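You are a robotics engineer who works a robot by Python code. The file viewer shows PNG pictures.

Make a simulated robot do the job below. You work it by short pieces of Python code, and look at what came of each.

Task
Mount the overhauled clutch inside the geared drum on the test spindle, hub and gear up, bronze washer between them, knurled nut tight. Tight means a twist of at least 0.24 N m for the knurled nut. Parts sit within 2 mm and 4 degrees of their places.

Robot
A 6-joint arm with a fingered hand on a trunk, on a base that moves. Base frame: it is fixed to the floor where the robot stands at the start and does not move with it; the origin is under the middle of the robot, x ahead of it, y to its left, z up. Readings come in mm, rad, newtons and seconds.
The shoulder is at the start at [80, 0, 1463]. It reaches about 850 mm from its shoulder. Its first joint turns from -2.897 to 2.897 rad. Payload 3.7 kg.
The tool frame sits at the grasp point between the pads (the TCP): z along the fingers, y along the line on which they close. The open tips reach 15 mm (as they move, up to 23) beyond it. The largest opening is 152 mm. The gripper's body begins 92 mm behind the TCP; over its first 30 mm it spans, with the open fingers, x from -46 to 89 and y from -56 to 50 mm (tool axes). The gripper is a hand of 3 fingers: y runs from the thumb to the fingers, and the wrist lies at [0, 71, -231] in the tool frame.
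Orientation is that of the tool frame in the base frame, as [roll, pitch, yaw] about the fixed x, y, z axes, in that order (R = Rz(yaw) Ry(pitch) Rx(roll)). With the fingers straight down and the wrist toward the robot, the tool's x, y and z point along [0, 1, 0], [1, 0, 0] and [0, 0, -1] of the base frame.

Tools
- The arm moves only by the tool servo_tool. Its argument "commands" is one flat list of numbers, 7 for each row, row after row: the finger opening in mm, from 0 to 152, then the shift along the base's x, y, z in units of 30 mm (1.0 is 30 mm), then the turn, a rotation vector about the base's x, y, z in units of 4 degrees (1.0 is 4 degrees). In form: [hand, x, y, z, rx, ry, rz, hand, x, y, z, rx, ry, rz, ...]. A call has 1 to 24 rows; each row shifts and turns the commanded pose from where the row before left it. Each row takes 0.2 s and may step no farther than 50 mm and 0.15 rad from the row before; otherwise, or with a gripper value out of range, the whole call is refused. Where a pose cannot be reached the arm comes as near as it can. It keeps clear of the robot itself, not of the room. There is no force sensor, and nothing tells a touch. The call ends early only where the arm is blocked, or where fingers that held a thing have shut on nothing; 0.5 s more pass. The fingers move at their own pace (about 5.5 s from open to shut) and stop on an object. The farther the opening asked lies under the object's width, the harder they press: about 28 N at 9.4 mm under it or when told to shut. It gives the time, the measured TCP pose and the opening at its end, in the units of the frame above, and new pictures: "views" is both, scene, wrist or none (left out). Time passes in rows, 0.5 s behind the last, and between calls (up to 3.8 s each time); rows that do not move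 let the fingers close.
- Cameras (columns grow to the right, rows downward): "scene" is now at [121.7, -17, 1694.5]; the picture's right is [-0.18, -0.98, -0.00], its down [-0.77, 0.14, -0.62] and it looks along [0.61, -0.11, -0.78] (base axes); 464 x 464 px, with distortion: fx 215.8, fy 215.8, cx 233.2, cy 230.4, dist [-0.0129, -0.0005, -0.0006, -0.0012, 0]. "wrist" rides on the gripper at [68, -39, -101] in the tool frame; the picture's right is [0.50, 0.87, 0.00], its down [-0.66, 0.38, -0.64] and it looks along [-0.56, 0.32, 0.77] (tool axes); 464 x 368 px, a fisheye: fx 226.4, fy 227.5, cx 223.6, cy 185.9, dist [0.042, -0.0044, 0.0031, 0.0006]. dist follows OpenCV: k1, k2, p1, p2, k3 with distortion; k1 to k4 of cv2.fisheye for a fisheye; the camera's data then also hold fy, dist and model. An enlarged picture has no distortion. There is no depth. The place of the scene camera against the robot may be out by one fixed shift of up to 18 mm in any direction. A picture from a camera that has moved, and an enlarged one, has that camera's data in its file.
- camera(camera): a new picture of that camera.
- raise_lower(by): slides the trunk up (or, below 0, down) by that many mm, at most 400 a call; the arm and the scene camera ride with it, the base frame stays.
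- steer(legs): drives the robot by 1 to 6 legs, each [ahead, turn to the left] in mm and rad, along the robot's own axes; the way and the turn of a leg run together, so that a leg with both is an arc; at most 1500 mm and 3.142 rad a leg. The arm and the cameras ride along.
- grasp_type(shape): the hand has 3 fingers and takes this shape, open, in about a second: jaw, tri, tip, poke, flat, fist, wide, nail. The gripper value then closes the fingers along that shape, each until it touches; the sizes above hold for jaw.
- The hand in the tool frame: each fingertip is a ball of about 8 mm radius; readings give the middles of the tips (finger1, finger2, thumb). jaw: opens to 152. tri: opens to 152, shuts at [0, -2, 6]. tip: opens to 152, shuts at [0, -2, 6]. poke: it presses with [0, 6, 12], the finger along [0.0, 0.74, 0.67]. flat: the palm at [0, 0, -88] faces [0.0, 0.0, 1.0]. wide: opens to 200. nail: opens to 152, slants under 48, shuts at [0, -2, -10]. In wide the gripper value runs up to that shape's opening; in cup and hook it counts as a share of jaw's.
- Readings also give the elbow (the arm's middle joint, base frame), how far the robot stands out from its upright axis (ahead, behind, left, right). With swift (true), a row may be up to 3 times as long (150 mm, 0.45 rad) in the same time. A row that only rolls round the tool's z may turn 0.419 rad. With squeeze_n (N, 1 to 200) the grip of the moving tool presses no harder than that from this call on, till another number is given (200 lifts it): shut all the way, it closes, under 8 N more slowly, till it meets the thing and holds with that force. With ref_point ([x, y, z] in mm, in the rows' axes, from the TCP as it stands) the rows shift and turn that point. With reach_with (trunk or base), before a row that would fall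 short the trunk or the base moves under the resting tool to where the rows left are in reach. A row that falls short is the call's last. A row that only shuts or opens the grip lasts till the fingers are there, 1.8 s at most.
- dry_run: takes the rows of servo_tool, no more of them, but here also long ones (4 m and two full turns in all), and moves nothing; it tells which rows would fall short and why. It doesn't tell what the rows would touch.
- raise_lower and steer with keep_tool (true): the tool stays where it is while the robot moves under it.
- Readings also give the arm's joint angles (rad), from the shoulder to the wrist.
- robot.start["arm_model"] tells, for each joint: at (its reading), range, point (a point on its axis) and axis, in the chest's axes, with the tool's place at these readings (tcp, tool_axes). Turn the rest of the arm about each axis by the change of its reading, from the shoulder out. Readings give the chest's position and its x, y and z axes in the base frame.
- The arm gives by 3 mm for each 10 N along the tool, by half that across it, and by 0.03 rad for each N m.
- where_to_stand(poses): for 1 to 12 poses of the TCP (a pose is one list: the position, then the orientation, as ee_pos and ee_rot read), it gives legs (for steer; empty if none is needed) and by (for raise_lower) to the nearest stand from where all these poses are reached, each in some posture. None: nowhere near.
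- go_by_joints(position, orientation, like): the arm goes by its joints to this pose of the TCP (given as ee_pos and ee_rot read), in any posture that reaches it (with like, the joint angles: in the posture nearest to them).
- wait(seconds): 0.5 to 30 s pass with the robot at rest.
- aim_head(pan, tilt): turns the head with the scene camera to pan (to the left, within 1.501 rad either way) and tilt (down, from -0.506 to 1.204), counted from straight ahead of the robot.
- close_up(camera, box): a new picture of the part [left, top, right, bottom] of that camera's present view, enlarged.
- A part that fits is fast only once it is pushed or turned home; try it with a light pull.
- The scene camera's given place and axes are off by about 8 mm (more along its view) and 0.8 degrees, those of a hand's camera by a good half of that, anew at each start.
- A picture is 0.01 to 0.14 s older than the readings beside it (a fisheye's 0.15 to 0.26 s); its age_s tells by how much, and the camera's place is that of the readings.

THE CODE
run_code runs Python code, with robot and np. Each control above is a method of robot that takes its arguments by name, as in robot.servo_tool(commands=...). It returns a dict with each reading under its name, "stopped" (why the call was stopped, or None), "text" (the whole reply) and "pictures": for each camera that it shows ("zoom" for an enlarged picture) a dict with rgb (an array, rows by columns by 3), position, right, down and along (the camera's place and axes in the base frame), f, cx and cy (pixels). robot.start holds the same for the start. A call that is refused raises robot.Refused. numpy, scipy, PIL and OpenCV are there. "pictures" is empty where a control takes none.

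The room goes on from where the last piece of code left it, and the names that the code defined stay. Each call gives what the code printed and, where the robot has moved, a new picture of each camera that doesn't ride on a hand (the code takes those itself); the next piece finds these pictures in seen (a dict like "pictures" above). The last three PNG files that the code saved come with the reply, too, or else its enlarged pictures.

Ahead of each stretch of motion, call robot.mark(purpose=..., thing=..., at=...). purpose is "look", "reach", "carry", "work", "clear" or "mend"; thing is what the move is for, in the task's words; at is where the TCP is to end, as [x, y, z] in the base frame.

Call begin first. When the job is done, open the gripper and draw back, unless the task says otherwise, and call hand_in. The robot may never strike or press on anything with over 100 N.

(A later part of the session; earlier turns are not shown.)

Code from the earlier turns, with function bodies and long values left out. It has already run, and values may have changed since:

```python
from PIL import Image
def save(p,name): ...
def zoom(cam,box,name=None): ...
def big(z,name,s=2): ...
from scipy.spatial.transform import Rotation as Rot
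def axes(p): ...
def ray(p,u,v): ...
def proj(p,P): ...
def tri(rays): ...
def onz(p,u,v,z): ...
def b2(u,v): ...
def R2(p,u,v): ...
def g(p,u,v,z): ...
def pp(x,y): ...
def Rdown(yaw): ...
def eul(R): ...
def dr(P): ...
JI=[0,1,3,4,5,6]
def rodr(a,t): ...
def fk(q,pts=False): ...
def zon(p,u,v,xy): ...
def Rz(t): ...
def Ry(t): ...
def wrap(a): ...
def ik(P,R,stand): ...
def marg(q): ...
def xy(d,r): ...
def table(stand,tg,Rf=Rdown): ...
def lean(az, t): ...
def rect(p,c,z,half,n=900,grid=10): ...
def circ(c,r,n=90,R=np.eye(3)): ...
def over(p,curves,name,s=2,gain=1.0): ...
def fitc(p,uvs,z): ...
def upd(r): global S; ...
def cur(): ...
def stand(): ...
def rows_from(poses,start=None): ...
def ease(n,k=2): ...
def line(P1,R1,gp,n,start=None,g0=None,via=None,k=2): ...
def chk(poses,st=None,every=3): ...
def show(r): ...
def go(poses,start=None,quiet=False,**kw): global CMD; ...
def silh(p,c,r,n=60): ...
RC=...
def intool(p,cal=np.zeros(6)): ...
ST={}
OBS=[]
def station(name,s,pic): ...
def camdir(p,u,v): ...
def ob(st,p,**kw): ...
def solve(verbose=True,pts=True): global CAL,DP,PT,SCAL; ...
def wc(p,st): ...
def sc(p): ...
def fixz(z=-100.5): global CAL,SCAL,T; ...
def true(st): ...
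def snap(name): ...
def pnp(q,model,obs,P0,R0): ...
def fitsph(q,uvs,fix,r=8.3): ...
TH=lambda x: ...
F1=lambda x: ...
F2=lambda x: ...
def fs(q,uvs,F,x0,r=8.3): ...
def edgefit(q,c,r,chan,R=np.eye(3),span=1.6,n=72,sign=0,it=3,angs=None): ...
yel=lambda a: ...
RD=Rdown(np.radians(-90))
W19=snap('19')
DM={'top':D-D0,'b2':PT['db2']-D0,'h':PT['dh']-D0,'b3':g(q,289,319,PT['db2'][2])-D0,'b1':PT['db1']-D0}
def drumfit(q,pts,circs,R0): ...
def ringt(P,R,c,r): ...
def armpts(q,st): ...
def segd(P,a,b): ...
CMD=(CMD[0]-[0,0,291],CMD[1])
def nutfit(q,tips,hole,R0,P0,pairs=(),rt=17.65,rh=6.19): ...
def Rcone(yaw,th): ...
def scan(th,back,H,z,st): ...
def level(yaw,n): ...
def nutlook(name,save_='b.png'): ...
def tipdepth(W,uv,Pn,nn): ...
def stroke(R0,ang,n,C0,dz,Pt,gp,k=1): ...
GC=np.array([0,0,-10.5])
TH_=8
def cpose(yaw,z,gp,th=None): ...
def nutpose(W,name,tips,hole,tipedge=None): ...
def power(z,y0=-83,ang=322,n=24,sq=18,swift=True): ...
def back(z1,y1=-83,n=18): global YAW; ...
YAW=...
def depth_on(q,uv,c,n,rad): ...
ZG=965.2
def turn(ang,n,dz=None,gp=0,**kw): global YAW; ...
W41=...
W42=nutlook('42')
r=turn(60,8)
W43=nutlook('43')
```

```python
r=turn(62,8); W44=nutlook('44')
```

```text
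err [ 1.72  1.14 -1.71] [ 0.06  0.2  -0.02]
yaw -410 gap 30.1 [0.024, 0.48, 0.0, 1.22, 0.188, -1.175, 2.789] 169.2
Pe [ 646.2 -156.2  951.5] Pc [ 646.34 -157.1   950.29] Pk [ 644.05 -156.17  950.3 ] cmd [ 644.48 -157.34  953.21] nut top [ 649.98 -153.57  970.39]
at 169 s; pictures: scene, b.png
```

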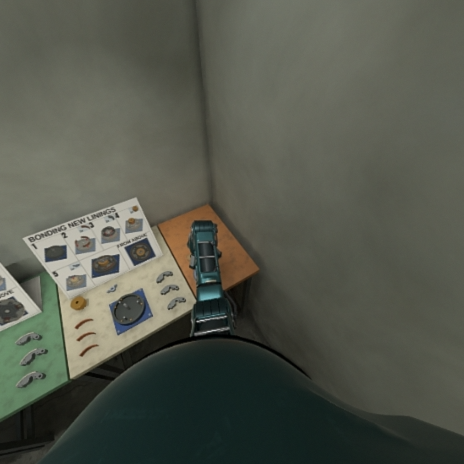

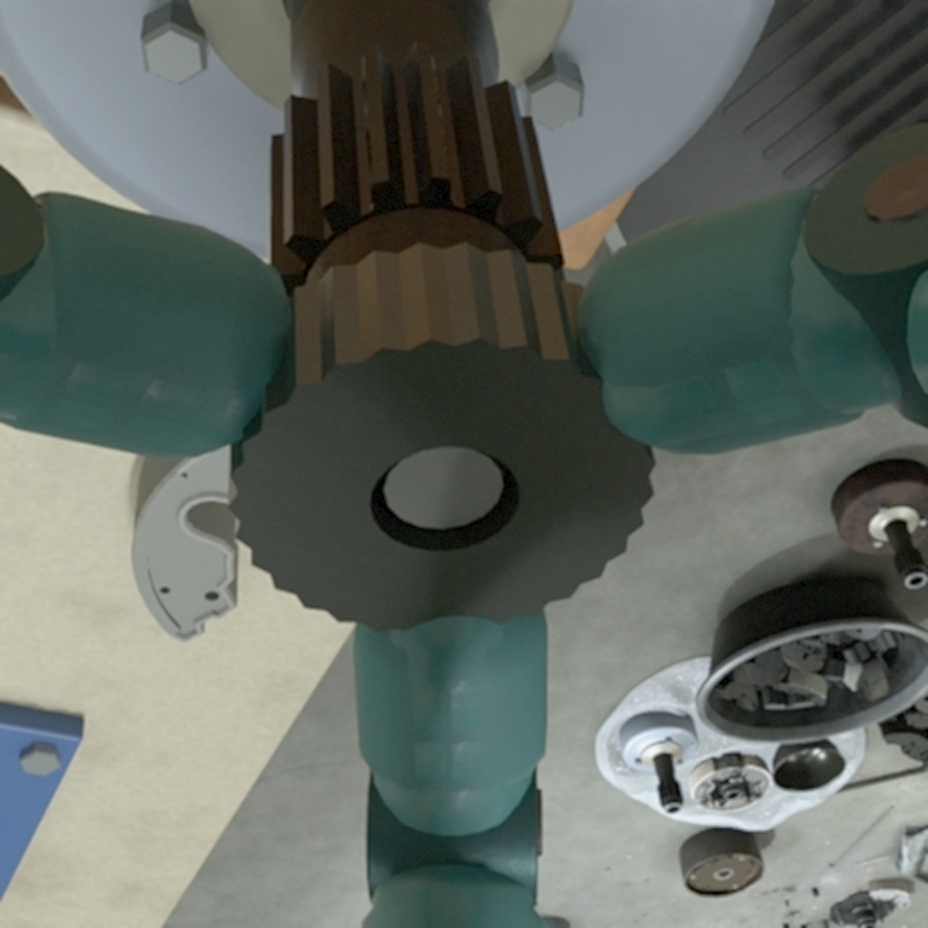

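```python
ZG=964.2
r=back(ZG)
if not r['stopped']:
    r=go([cpose(YAW,ZG,0)],start=CMD,quiet=True,squeeze_n=20); print(r['finger_gap']); W45=nutlook('45','a.png')
    r=turn(130,16); W46=nutlook('46')
```

```text
err [ 0.55  1.68 -1.5 ] [-0.23 -0.03  0.38]
open 47.2 174.3
err [ 0.35  0.48 -1.5 ] [-0.23 -0.03  0.09]
32.0
Pe [ 644.5 -156.1  952.3] Pc [ 645.12 -155.65  954.57] Pk [ 644.45 -155.93  951.85] cmd [ 644.15 -156.58  953.8 ] nut top [ 649.54 -155.18  972.94]
err [ 1.8  -0.13 -2.77] [-0.21 -0.    0.14]
yaw -213 gap 31.0 [-0.045, 0.813, 0.0, 0.59, -0.302, -1.881, -0.578] 179.1
Pe [ 648.2 -155.3  950.4] Pc [ 646.71 -153.04  951.66] Pk [ 648.81 -154.13  951.11] cmd [ 646.4  -155.17  953.17] nut top [ 644.89 -158.14  970.54]
at 179 s; pictures: scene, a.png, b.png
```

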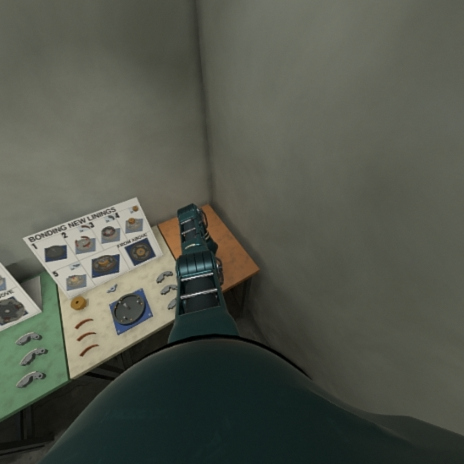

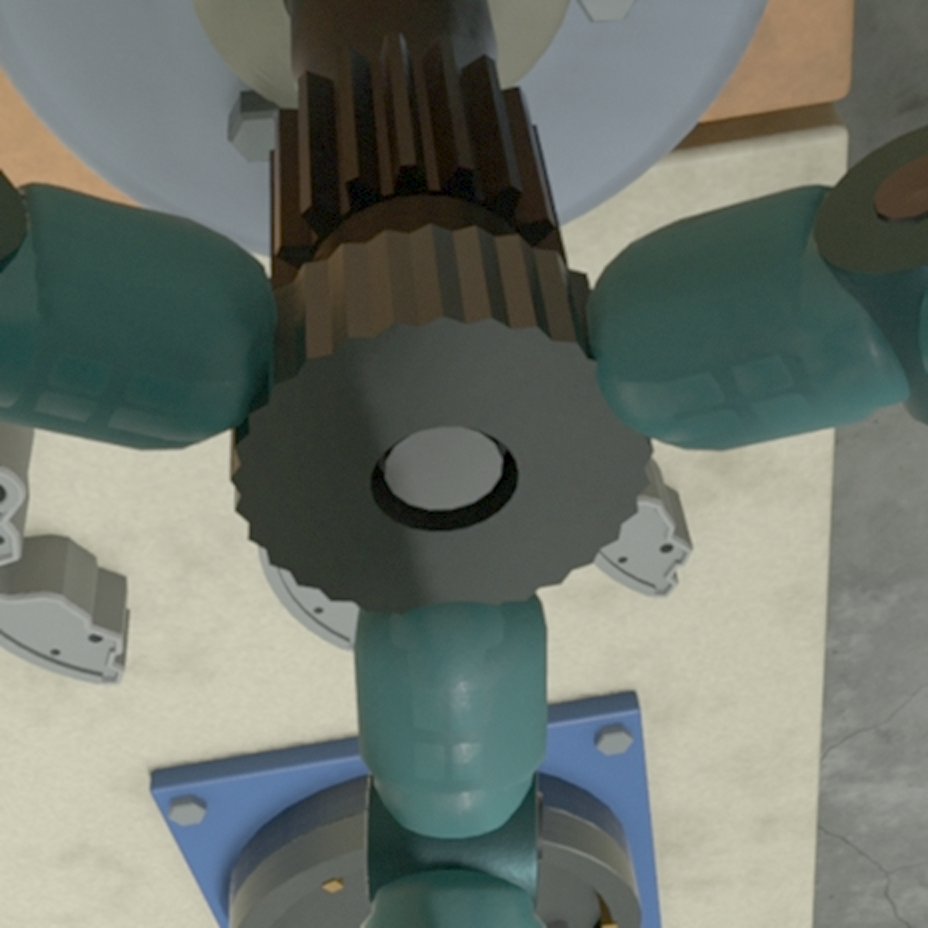

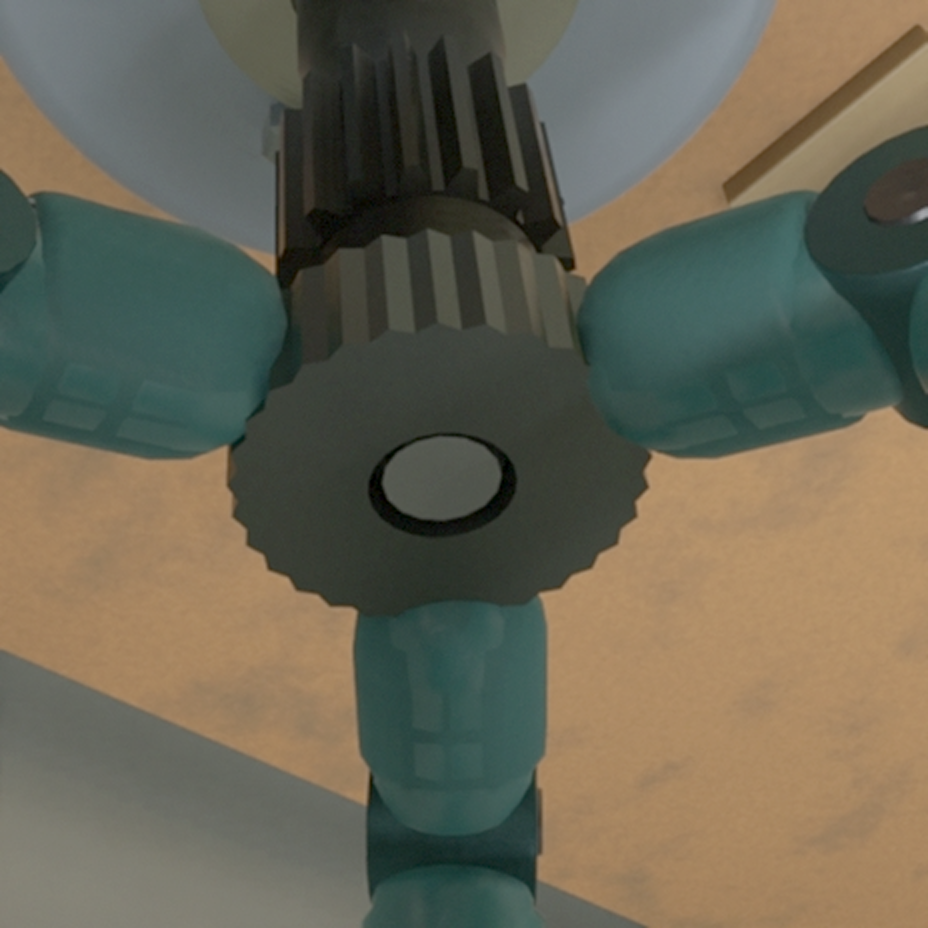

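```python
r=turn(55,8,dz=-1.0); W47=nutlook('47')
```

```text
err [ 1.54  0.55 -0.87] [-0.    0.12 -0.04]
yaw -268 gap 30.9 [0.024, 0.843, 0.0, 0.527, 0.187, -1.899, 0.349] 181.3
Pe [ 648.6 -155.8  951.3] Pc [ 648.53 -156.66  952.45] Pk [ 647.23 -156.11  951.18] cmd [ 647.06 -156.35  952.17] nut top [ 643.82 -156.42  971.38]
at 181 s; pictures: scene, b.png
```

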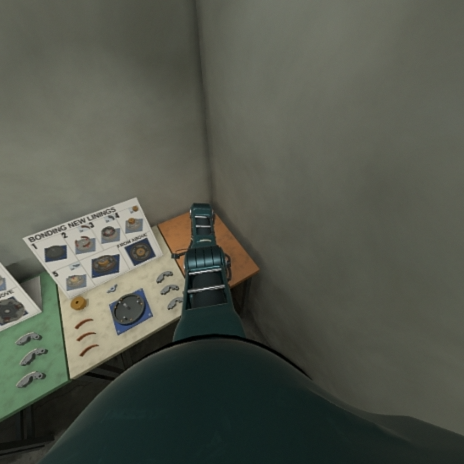

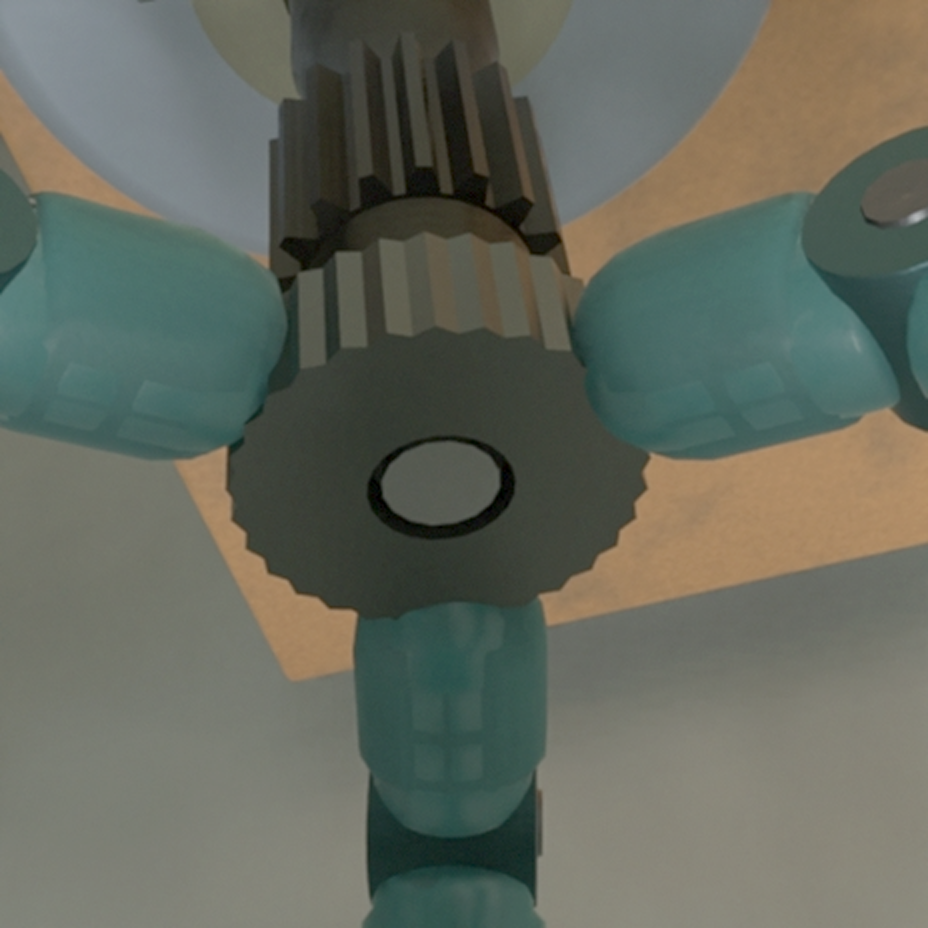

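```python
r=turn(60,8,dz=-0.6); W48=nutlook('48')
```

```text
err [ 0.83 -0.06  0.13] [ 0.35  0.09 -0.2 ]
yaw -328 gap 31.0 [0.079, 0.661, 0.0, 0.89, 0.55, -1.679, 1.36] 183.4
Pe [ 647.2 -157.7  951.7] Pc [ 647.21 -157.55  952.11] Pk [ 648.08 -157.16  950.83] cmd [ 646.37 -157.64  951.57] nut top [ 644.71 -153.7   971.44]
at 183 s; pictures: scene, b.png
```

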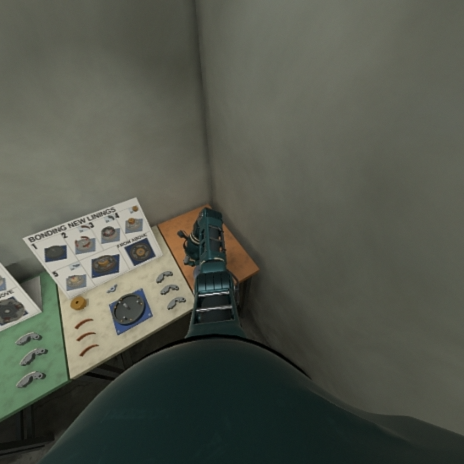

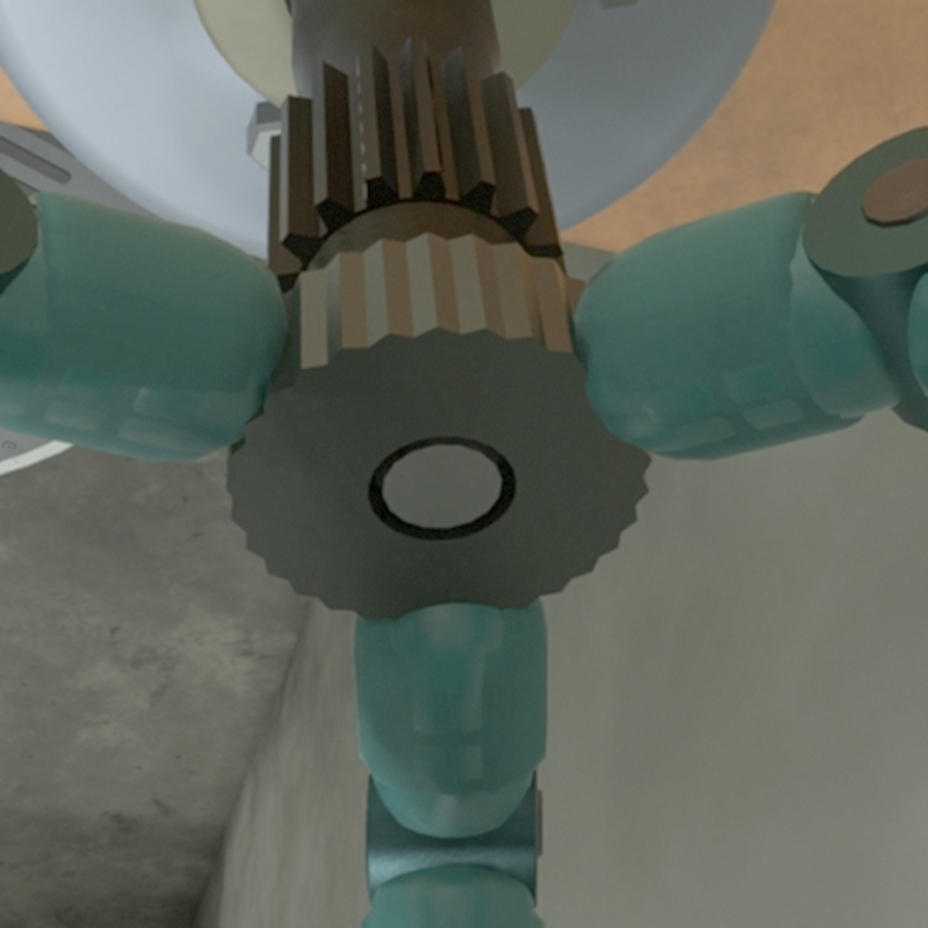

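```python
q=wc(W19['nut'],'19'); N=PT['nut']
for h in [12,14,15,16,18]: print(h,np.linalg.norm(g(q,437,190,N[2]-h)[:2]-N[:2]),np.linalg.norm(g(q,424,180,N[2]-h)[:2]-N[:2]))
r=turn(82,11,dz=-0.4); W49=nutlook('49')
```

```text
12 5.313237598446498 6.367453597998584
14 6.044600683405779 7.1086908458322835
15 6.4103634317999685 7.479310858904939
16 6.77616862906631 7.849931623184305
18 7.507881550789212 8.591175016481436
err [ 0.92  1.34 -1.17] [ 0.23 -0.18 -0.08]
yaw -410 gap 31.0 [0.021, 0.476, 0.0, 1.223, 0.185, -1.168, 2.791] 186.1
Pe [ 645.4 -156.   950. ] Pc [ 646.28 -156.21  951.44] Pk [ 644.9 -155.2  950.2] cmd [ 644.48 -157.34  951.17] nut top [ 649.42 -153.06  970.24]
at 186 s; pictures: scene, b.png
```

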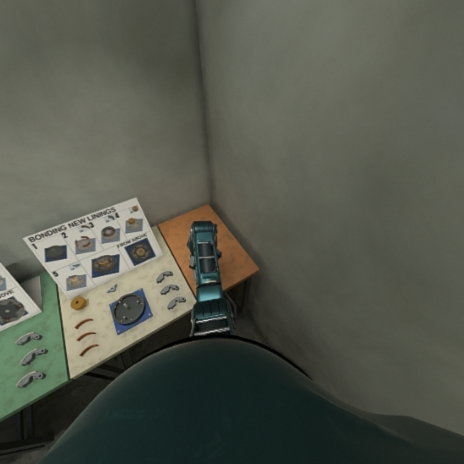

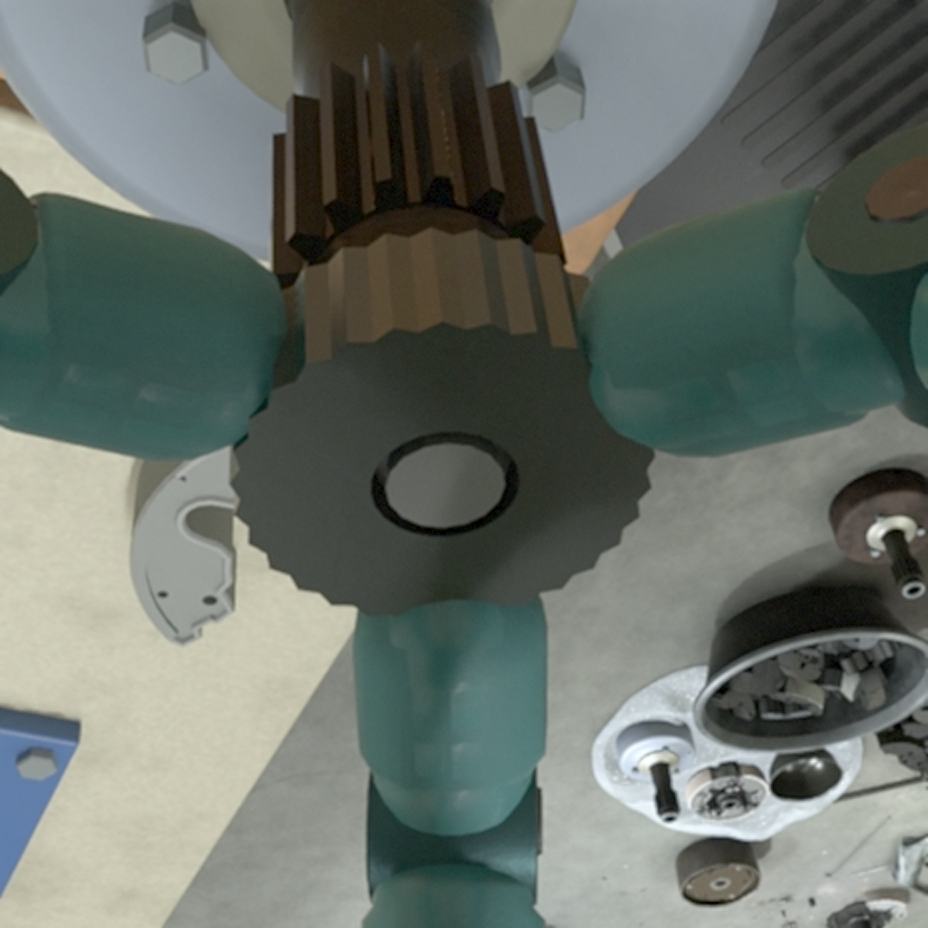

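```python
ZG=960.9
r=back(ZG)
if not r['stopped']:
    r=go([cpose(YAW,ZG,0)],start=CMD,quiet=True,squeeze_n=20); print(r['finger_gap']); W50=nutlook('50','a.png')
    r=turn(80,11); W51=nutlook('51')
```

```text
err [ 0.45  1.38 -0.4 ] [0.16 0.08 0.21]
open 44.5 191.9
err [ 0.35  1.08 -0.9 ] [0.1  0.13 0.09]
30.6
Pe [ 644.5 -155.5  949.6] Pc [ 644.72 -155.52  950.91] Pk [ 644.62 -155.38  950.11] cmd [ 644.15 -156.58  950.5 ] nut top [ 649.4  -154.9   969.75]
err [1.03 1.6  0.19] [-0.22 -0.07  0.39]
yaw -163 gap 30.0 [-0.084, 0.649, 0.0, 0.911, -0.557, -1.655, -1.415] 196.3
Pe [ 646.2 -153.4  950.3] Pc [ 647.15 -152.9   950.79] Pk [ 645.77 -153.78  951.01] cmd [ 645.17 -155.    950.11] nut top [ 648.11 -157.61  970.07]
at 196 s; pictures: scene, a.png, b.png
```

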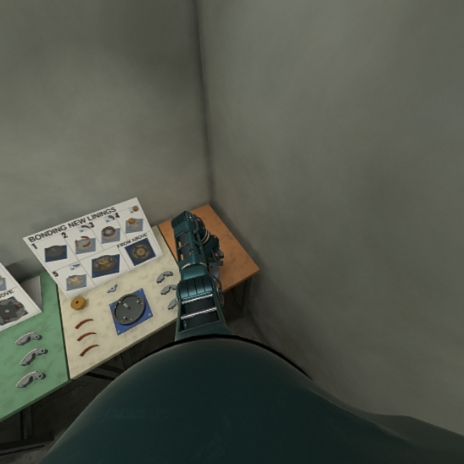

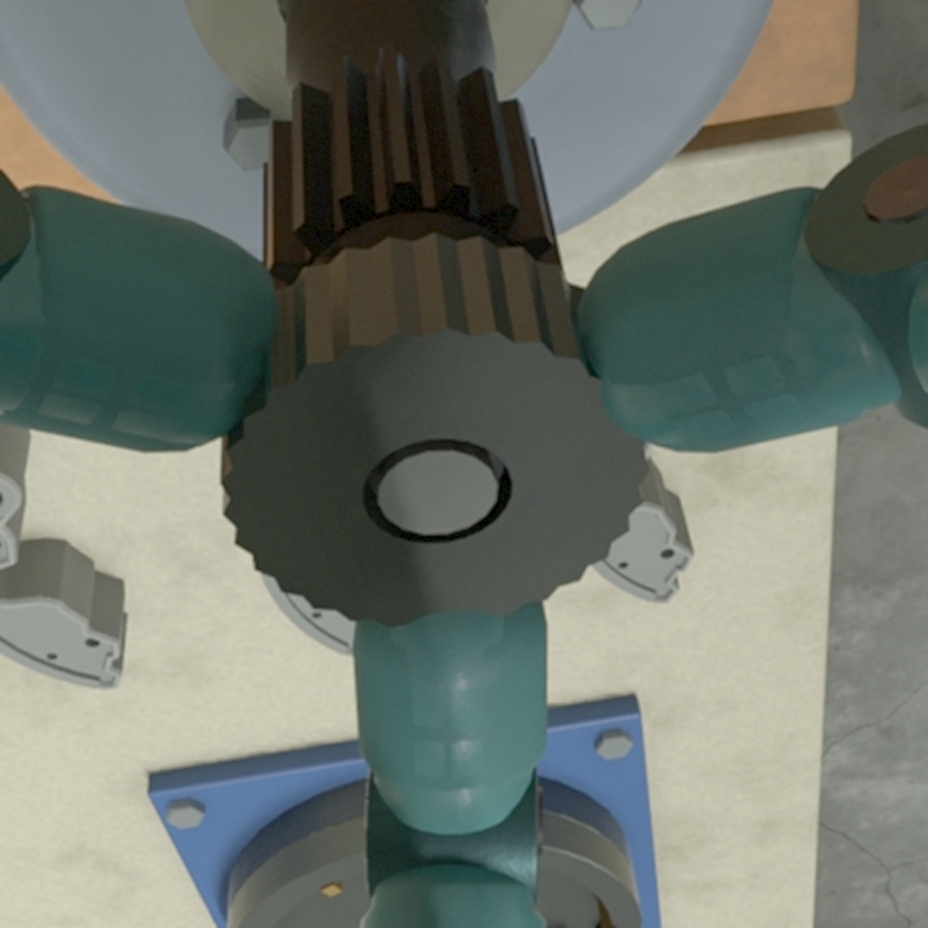

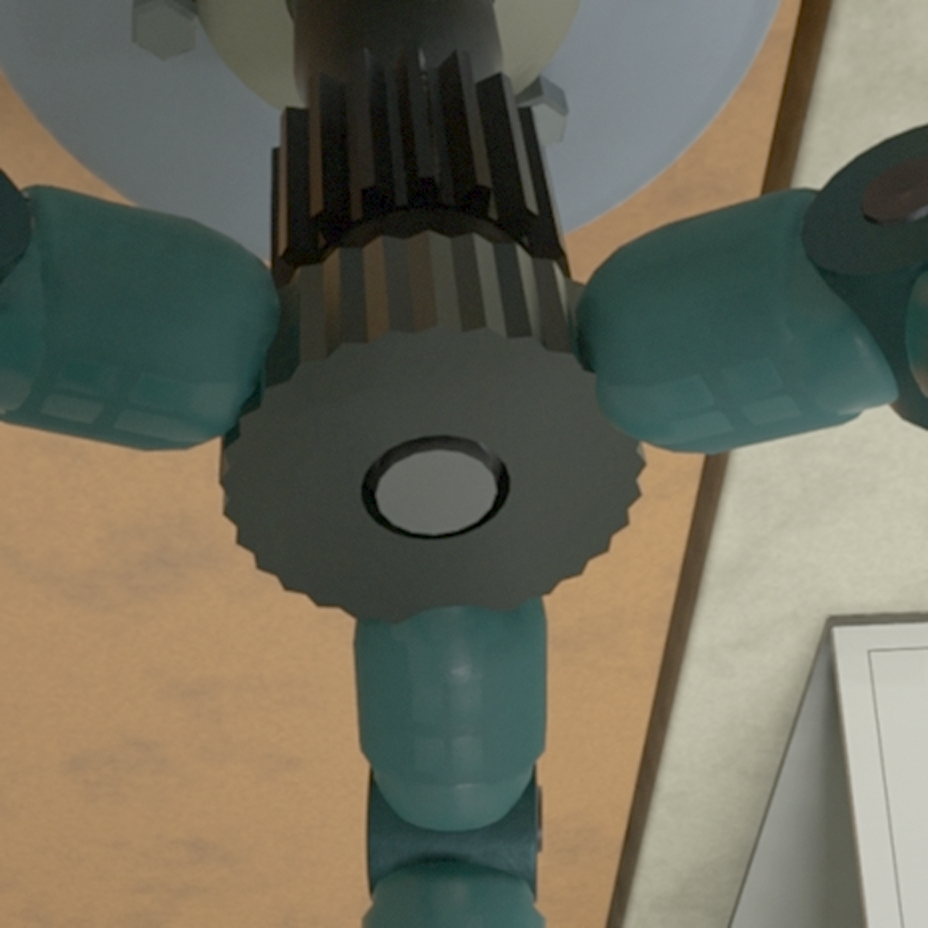

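```python
r=turn(45,7); W52=nutlook('52')
```

```text
err [1.41 1.71 0.11] [-0.21 -0.15  0.86]
yaw -208 gap 29.4 [-0.052, 0.791, 0.0, 0.632, -0.346, -1.866, -0.672] 198.2
Pe [ 647.7 -153.4  950. ] Pc [ 647.97 -153.64  950.52] Pk [ 648.89 -154.94  950.2 ] cmd [ 646.29 -155.11  949.89] nut top [ 645.64 -157.72  969.77]
at 198 s; pictures: scene, b.png
```

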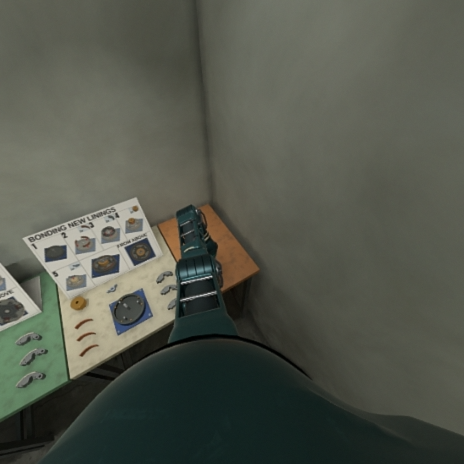

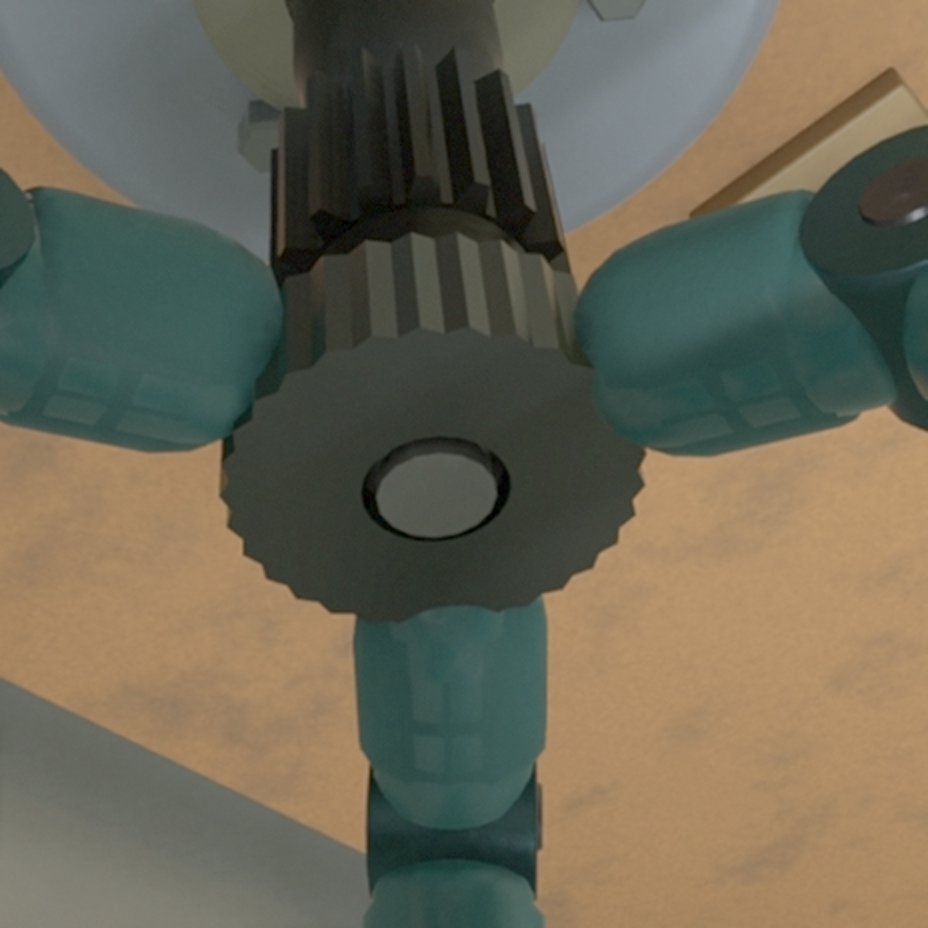

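```python
def lag(W,yaw):
    s=W['S']; Rc=Rcone(np.radians(yaw),TH_)
    Ra=Rot.from_euler('xyz',s['ee_rot']).as_matrix(); Rb=axes(W['full'])@RC.T; Rk=np.array(s['chest axes']).T@fk(np.array(s['joint angles'])[JI])[1]
    return np.array([np.degrees(Rot.from_matrix(R@Rc.T).as_rotvec())[2] for R in (Ra,Rb,Rk)])
for n,W,y in [('41',W41,-218),('42',W42,-288),('43',W43,-348),('46',W46,-213),('47',W47,-268),('48',W48,-328),('51',W51,-163),('52',W52,-208)]: print(n,y,lag(W,y))
def teeth(W,name):
    s=ST[name]; n=s['R'].T@[0,0,1.]; q=intool(W['n'],CAL); R=s['R'].T
    gray=lambda a:a.mean(-1)
    c,r_,e=edgefit(q,[0.5,0.3,-15.5],6.19,gray,R=R,span=0.9,sign=1,angs=np.arange(0,360,6),it=4)
    c2,r2,e2=edgefit(q,c+0.7*n,4.95,gray,R=R,span=0.7,sign=-1,angs=np.arange(0,360,6),it=4)
    v=c-q['position']; vh=v-n*(v@n); k=np.linalg.norm(vh)/abs(v@n)
    return c,r_,e,r2,e2,'tip proud %.2f'%(0.7+((c2-c)@vh/np.linalg.norm(vh))/k)
for n,W in [('47',W47),('48',W48),('49',W49),('50',W50),('51',W51),('52',W52)]: print(n,teeth(W,n))
```

```text
41 -218 [-0.14 -0.18 -0.12]
42 -288 [-0.09  0.01 -0.05]
43 -348 [-0.2  -0.23 -0.24]
46 -213 [0.14 0.12 0.07]
47 -268 [-0.04 -0.2  -0.04]
48 -328 [-0.2  -0.21 -0.41]
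51 -163 [0.39 0.38 0.32]
52 -208 [0.86 0.67 0.7 ]
47 (array([  0.02,   0.19, -15.51]), np.float64(6.27), 0.01, np.float64(4.94), 0.03, 'tip proud -0.59')
48 (array([ -0.04,   0.3 , -15.5 ]), np.float64(6.27), 0.01, np.float64(4.95), 0.03, 'tip proud -0.30')
49 (array([  0.53,   0.3 , -15.5 ]), np.float64(6.26), 0.0, np.float64(4.97), 0.03, 'tip proud 0.10')
50 (array([ -0.49,   0.09, -15.53]), np.float64(6.33), 0.0, np.float64(5.04), 0.03, 'tip proud 0.10')
51 (array([ -0.17,  -0.24, -15.57]), np.float64(6.28), 0.01, np.float64(5.03), 0.03, 'tip proud 0.48')
52 (array([ -0.33,  -0.11, -15.55]), np.float64(6.33), 0.04, np.float64(5.05), 0.03, 'tip proud 0.63')
at 198 s; pictures: none, as the robot has not moved
```

```python
z0=(CMD[0]+CMD[1]@GC)[2]
ps=[cpose(YAW,z0,0)]+[cpose(YAW-17*s,z0,0) for s in ease(4,1)]
r=go(ps,start=CMD,quiet=True,squeeze_n=28); YAW-=17; print(r['finger_gap']); W53=nutlook('53'); print(lag(W53,YAW),teeth(W53,'53'))
```

```text
err [1.47 1.57 0.01] [-0.21  0.2   1.54]
29.6
Pe [ 648.1 -153.8  949.9] Pc [ 648.45 -153.18  950.24] Pk [ 648.67 -154.88  949.89] cmd [ 646.63 -155.37  949.89] nut top [ 645.06 -156.91  969.59]
[1.54 1.46 1.38] (array([  0.18,  -0.14, -15.56]), np.float64(5.73), 0.24, np.float64(5.04), 0.03, 'tip proud 1.32')
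at 200 s; pictures: scene, b.png
```

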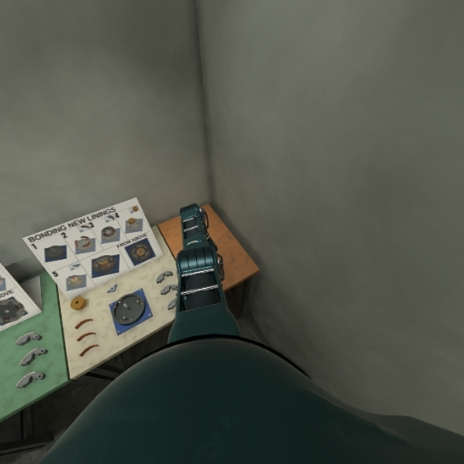

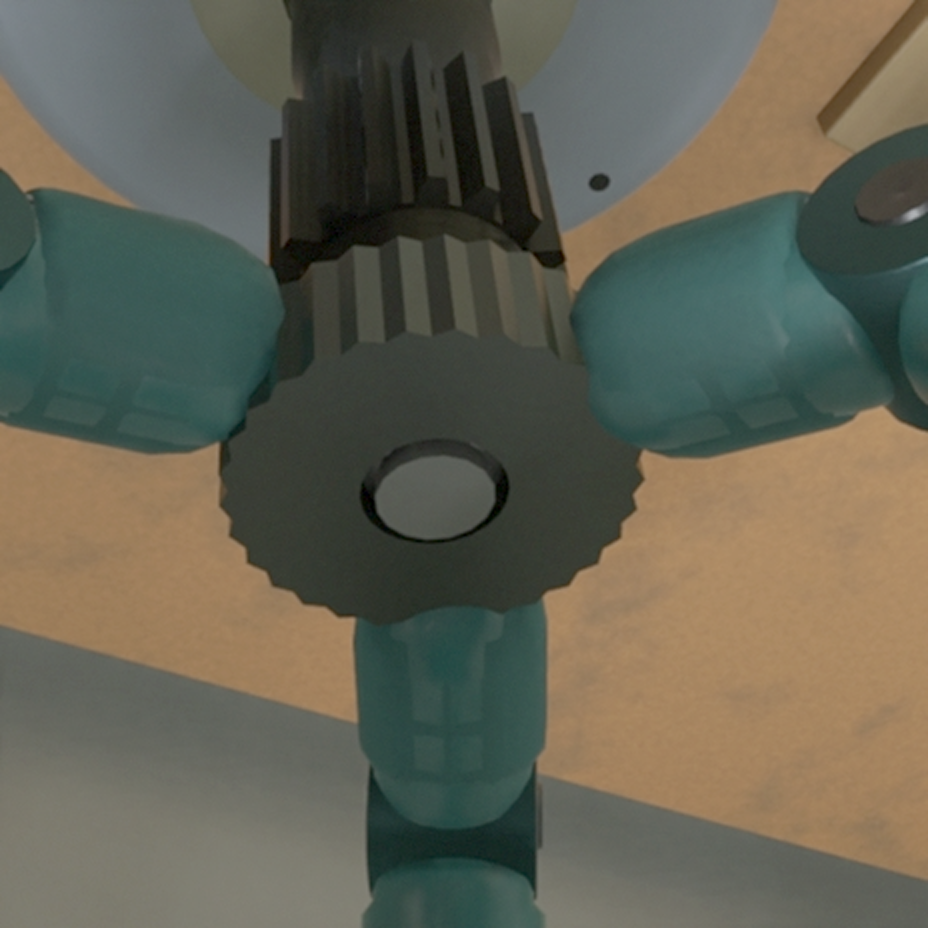

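```python
z0=(CMD[0]+CMD[1]@GC)[2]
ps=[(CMD[0],CMD[1],47)]+[cpose(YAW+a,z0+d,47) for a,d in [(0,5),(0,13)]]
Pf=np.array([590,-295,1015.]); Rf=Rdown(np.radians(-140))
P1_,R1_,_=ps[-1]
Rm=lean(np.radians(22),np.radians(5))@R1_
ps+=[(P1_+[0,0,11],Rm,47)]
ps+=line(Pf,Rf,100,13,start=ps[-1][:2],via=[ps[-1][0]+[0,0,35]],k=1); chk(ps,every=2)
t=robot.dry_run(commands=rows_from(ps,CMD))['text']; print(t)
```

```text
0 [ 646.63 -155.37  949.89] [-0.03  0.82  0.57 -0.2  -1.91 -0.38] 0.09 599
2 [ 646.63 -155.37  962.89] [-0.03  0.79  0.68 -0.21 -1.99 -0.39] 0.02 593
3 [ 646.63 -155.37  973.89] [-0.03  0.67  0.96 -0.22 -2.07 -0.41] -0.06 568
4 [ 645.72 -157.61  982.3 ] [-0.04  0.67  1.01 -0.27 -2.09 -0.51] -0.09 563
5 [ 642.12 -166.49  991.35] [-0.04  0.64  1.09 -0.35 -2.12 -0.67] -0.11 553
6 [ 637.65 -177.53  997.19] [-0.03  0.61  1.17 -0.43 -2.13 -0.83] -0.12 543
7 [ 632.9  -189.22 1001.36] [-0.02  0.57  1.25 -0.5  -2.12 -0.99] -0.11 532
8 [ 628.05 -201.18 1004.51] [-0.02  0.54  1.32 -0.56 -2.1  -1.15] -0.09 521
9 [ 623.14 -213.28 1006.99] [-0.01  0.5   1.39 -0.61 -2.07 -1.3 ] -0.06 510
10 [ 618.21 -225.46 1008.98] [ 0.    0.46  1.46 -0.65 -2.02 -1.44] -0.02 499
12 [ 608.28 -249.93 1011.93] [ 0.03  0.38  1.59 -0.69 -1.92 -1.71] 0.09 475
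14 [ 598.32 -274.5  1013.9 ] [ 0.06  0.31  1.72 -0.68 -1.81 -1.97] 0.2 451
16 [ 590. -295. 1015.] [ 0.1   0.24  1.81 -0.64 -1.7  -2.18] 0.3 431
would fall short: row 4, 5, 6, 7, 8, 9, 10 (row 4: joint 5 at its end (1 is at the shoulder); short by 8.0 mm and 0.052 rad; another posture of the arm reaches the last pose; with reach_with the robot looks for a place from which the rows are in reach)
fingertips at the last pose, as now bent (base frame): [[569.0, -298.0, 1026.0], [598.0, -274.0, 1026.0], [606.0, -313.0, 1027.0]]
at 200 s; pictures: scene
```

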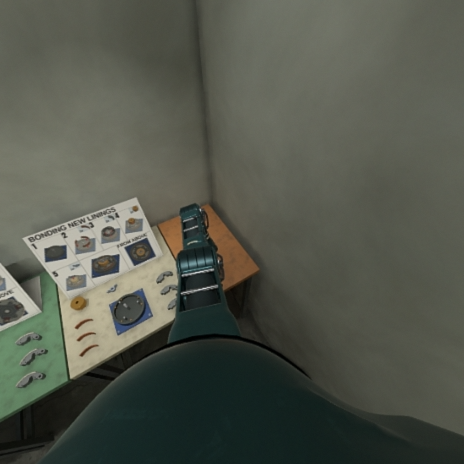

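```python
ps=[(CMD[0],CMD[1],47)]+[cpose(YAW+a,z0+d,47) for a,d in [(4,2),(11,6),(19,11),(27,17),(35,23),(43,29),(51,35)]]
Rf=Rdown(np.radians(-128))
ps+=line(Pf,Rf,90,9,start=ps[-1][:2],via=[ps[-1][0]+[0,0,25]],k=1); chk(ps,every=2)
t=robot.dry_run(commands=rows_from(ps,CMD))['text']; print(t)
if 'would fall short' not in t:
    robot.mark(purpose='clear',thing='knurled nut',at=[590,-295,1015])
    r=go(ps,start=CMD,squeeze_n=200); W54=snap('54'); big(W54['full'],'a.png')
    uv=proj(wc(W54['full'],'54'),[647,-155.5,890])[0]; print(uv)
    W54['d']=zoom('wrist',[uv[0]-75,uv[1]-70,uv[0]+75,uv[1]+80]); over(W54['d'],[],'b.png',gain=1.5)
    sp_=robot.camera(camera='scene')['pictures']['scene']; uv=proj(sc(sp_),[720,-110,850])[0]
    Z54=zoom('scene',[uv[0]-75,uv[1]-65,uv[0]+55,uv[1]+65]); big(Z54,'c.png')
```

```text
0 [ 646.63 -155.37  949.89] [-0.03  0.82  0.57 -0.2  -1.91 -0.38] 0.09 599
2 [ 646.42 -155.19  955.89] [-0.04  0.78  0.67 -0.29 -1.93 -0.57] 0.08 593
4 [ 646.05 -155.01  966.89] [-0.06  0.73  0.82 -0.42 -1.93 -0.87] 0.08 582
6 [ 645.65 -154.94  978.89] [-0.07  0.68  0.96 -0.51 -1.89 -1.17] 0.12 568
8 [ 642.85 -161.51  994.78] [-0.08  0.63  1.12 -0.57 -1.88 -1.41] 0.13 550
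10 [ 629.53 -195.14 1005.97] [-0.04  0.51  1.37 -0.63 -1.86 -1.68] 0.15 514
12 [ 615.64 -230.23 1010.86] [-0.    0.4   1.57 -0.64 -1.79 -1.93] 0.22 479
14 [ 601.67 -265.53 1013.62] [ 0.06  0.29  1.74 -0.61 -1.69 -2.16] 0.31 446
16 [ 590. -295. 1015.] [ 0.12  0.21  1.86 -0.54 -1.6  -2.36] 0.4 420
every row is in reach
fingertips at the last pose, as now bent (base frame): [[570.0, -303.0, 1026.0], [593.0, -273.0, 1026.0], [609.0, -309.0, 1027.0]]
stopped: None
clock: 204.4
ee_pos: [590.5, -294.1, 1018.2]
ee_rot: [-3.14, -0.003, -2.236]
finger_gap: 89.6
shape: nail
fingertips: [[46.2, 25.9, 7.4], [-46.0, 26.0, 5.7], [0.0, -52.9, 6.2]]
joint angles: [0.122, 0.218, 0.0, 1.861, -0.546, -1.613, -2.363]
elbow: [300.1, -316.8, 1151.4]
joints allow a turn about the tool's z of: [0.698, -0.524]
trunk travel left (down, up): [-838.0, 2.0]
robot x, y, heading: [119.4, -376.1, 0.396]
stands out: [516.0, 268.0, 304.0, 304.0]
chest position: [120.0, -377.0, 1477.7]
chest axes: [[0.923, 0.3848, 0.0001], [-0.3848, 0.923, 0.0001], [-0.0001, -0.0001, 1.0]]
head pan, tilt: [-0.18, 0.901]
err [0.5 0.9 3.2] [-0.19  0.03 -0.11]
[194.59 202.47]
at 204 s; pictures: scene, a.png, b.png, c.png
```

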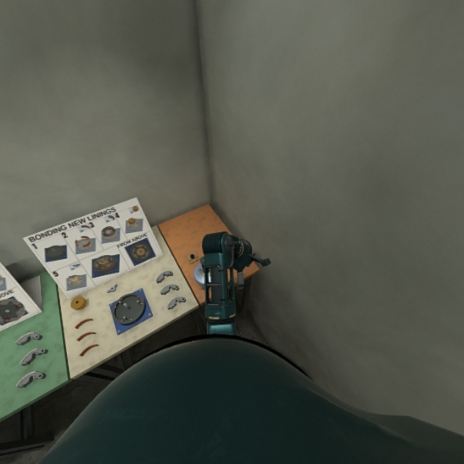

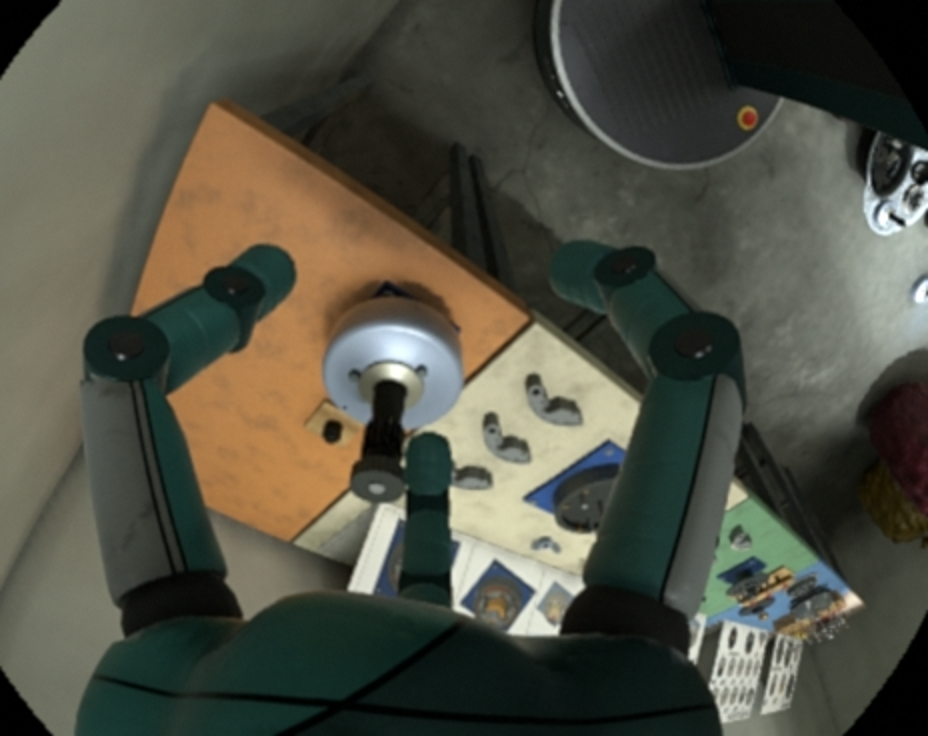

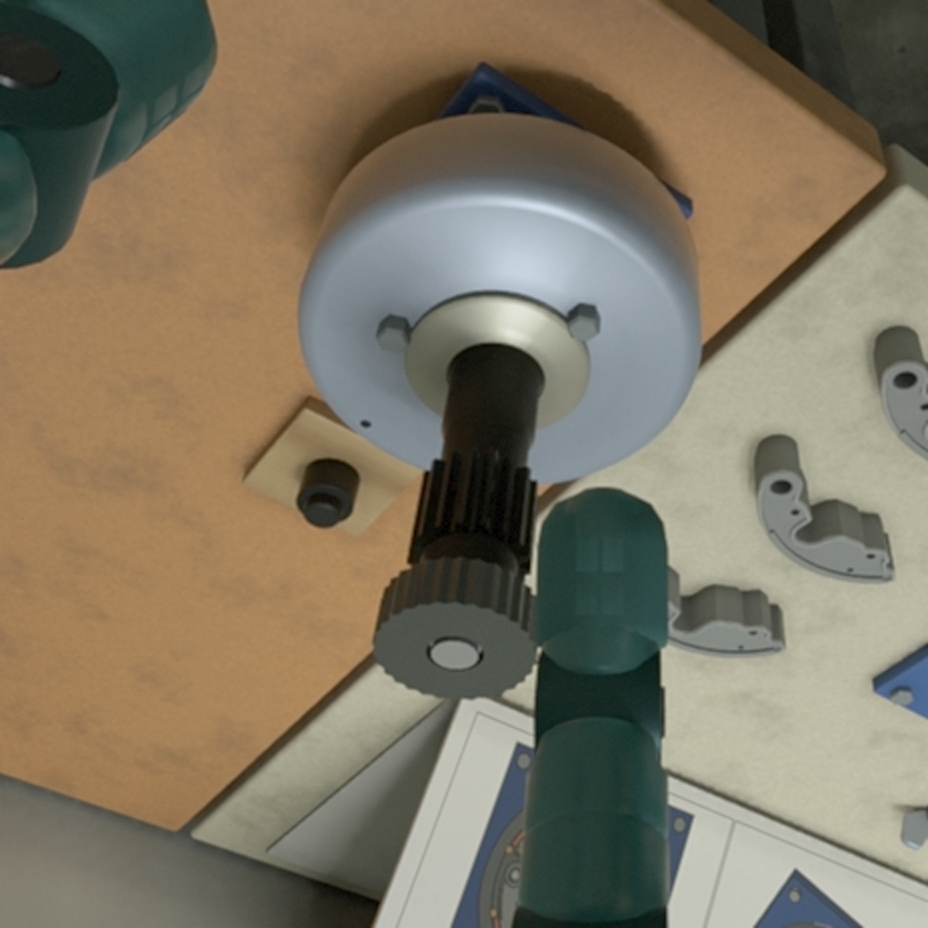

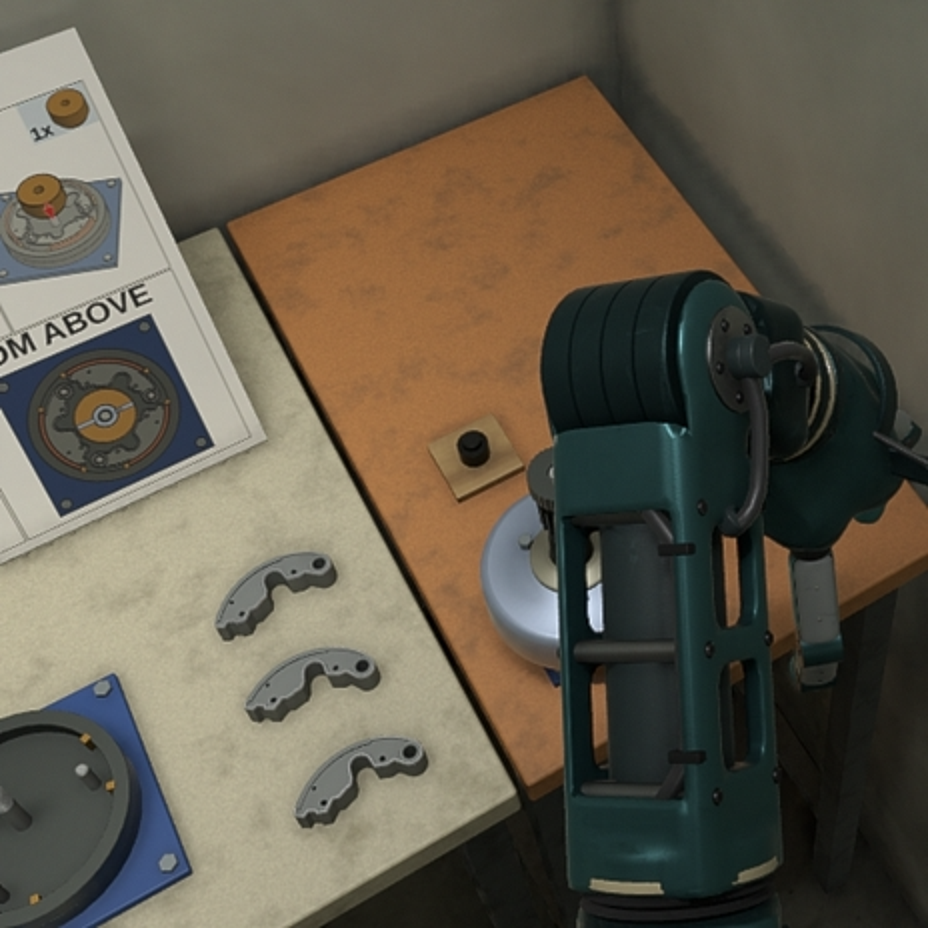

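```python
ST={k:v for k,v in ST.items() if k in {o[0] for o in OBS} or k in('53','54')}
ob('54',W54['d'],top=(455,655),peg=(322,514,1.5),shoe=(905,380),shoe2=(781,487)); solve(verbose=False); fixz(-111.5)
Pq,Rq=true('54')
a=drumfit(intool(W54['d'],CAL),dict(h=(366,424),b3=(392,337),b2=(584,327)),{},RD.T) if False else None
q=wc(W54['d'],'54'); c=PT['top']
for k,uv in dict(h=(366,424),b3=(392,337),b2=(584,327)).items():
    P=g(q,*uv,c[2]-15.6-118.77+DM[k][2]); print(k,'radius',round(np.linalg.norm(P[:2]-c[:2]),1),'model',round(np.linalg.norm(DM[k][:2]),1))
zb=c[2]-15.6-118.77
over(q,[circ([c[0],c[1],zb],55,900),circ([c[0],c[1],zb+41.8],25.3,500),circ(c-[0,0,.7],17.65,400)],'a.png',gain=1.4); print('rim z',zb,'peg',PT['peg'])
uv=proj(wc(W54['full'],'54'),c)[0]; zn=zoom('wrist',[uv[0]-22,uv[1]-22,uv[0]+22,uv[1]+22])
c53=g(wc(W53['n'],'53'),436,501,c[2])
i1=rect(wc(W53['n'],'53'),c53,c[2]-.7,22,450); i2=rect(wc(zn,'54'),c,c[2]-.7,22,450)
Image.fromarray((255*(np.hstack([i1,i2])/255.)**.55).astype(np.uint8)).save('b.png')
```

```text
h radius 47.7 model 48.9
b3 radius 29.7 model 29.4
b2 radius 30.0 model 29.1
rim z 831.3595323687287 peg [738.43 -55.25 827.52]
at 204 s; pictures: a.png, b.png
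```

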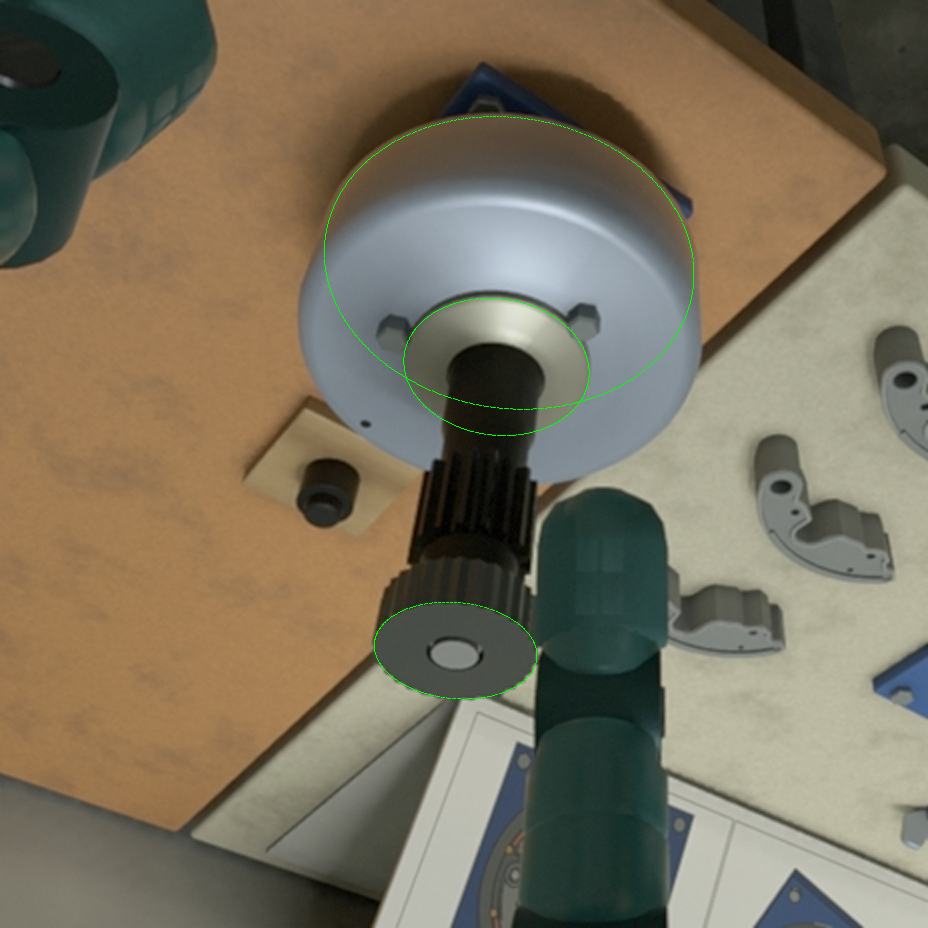

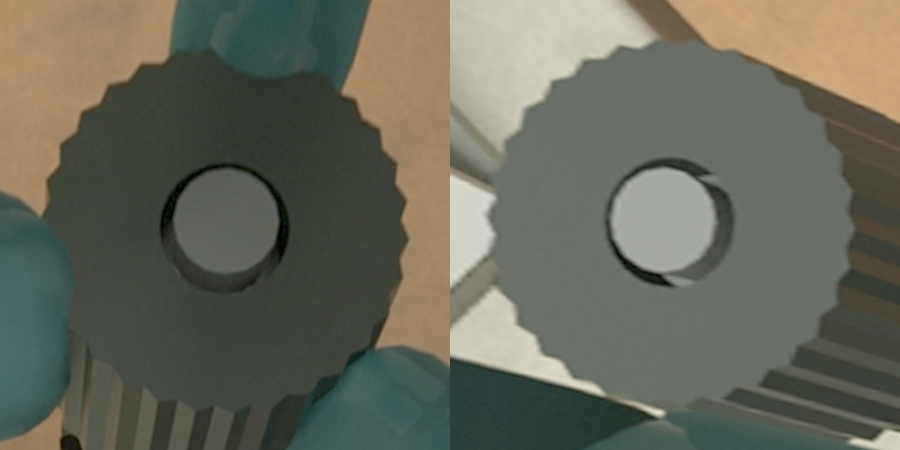

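Request:
hand_in()

```text
Handed in.
```

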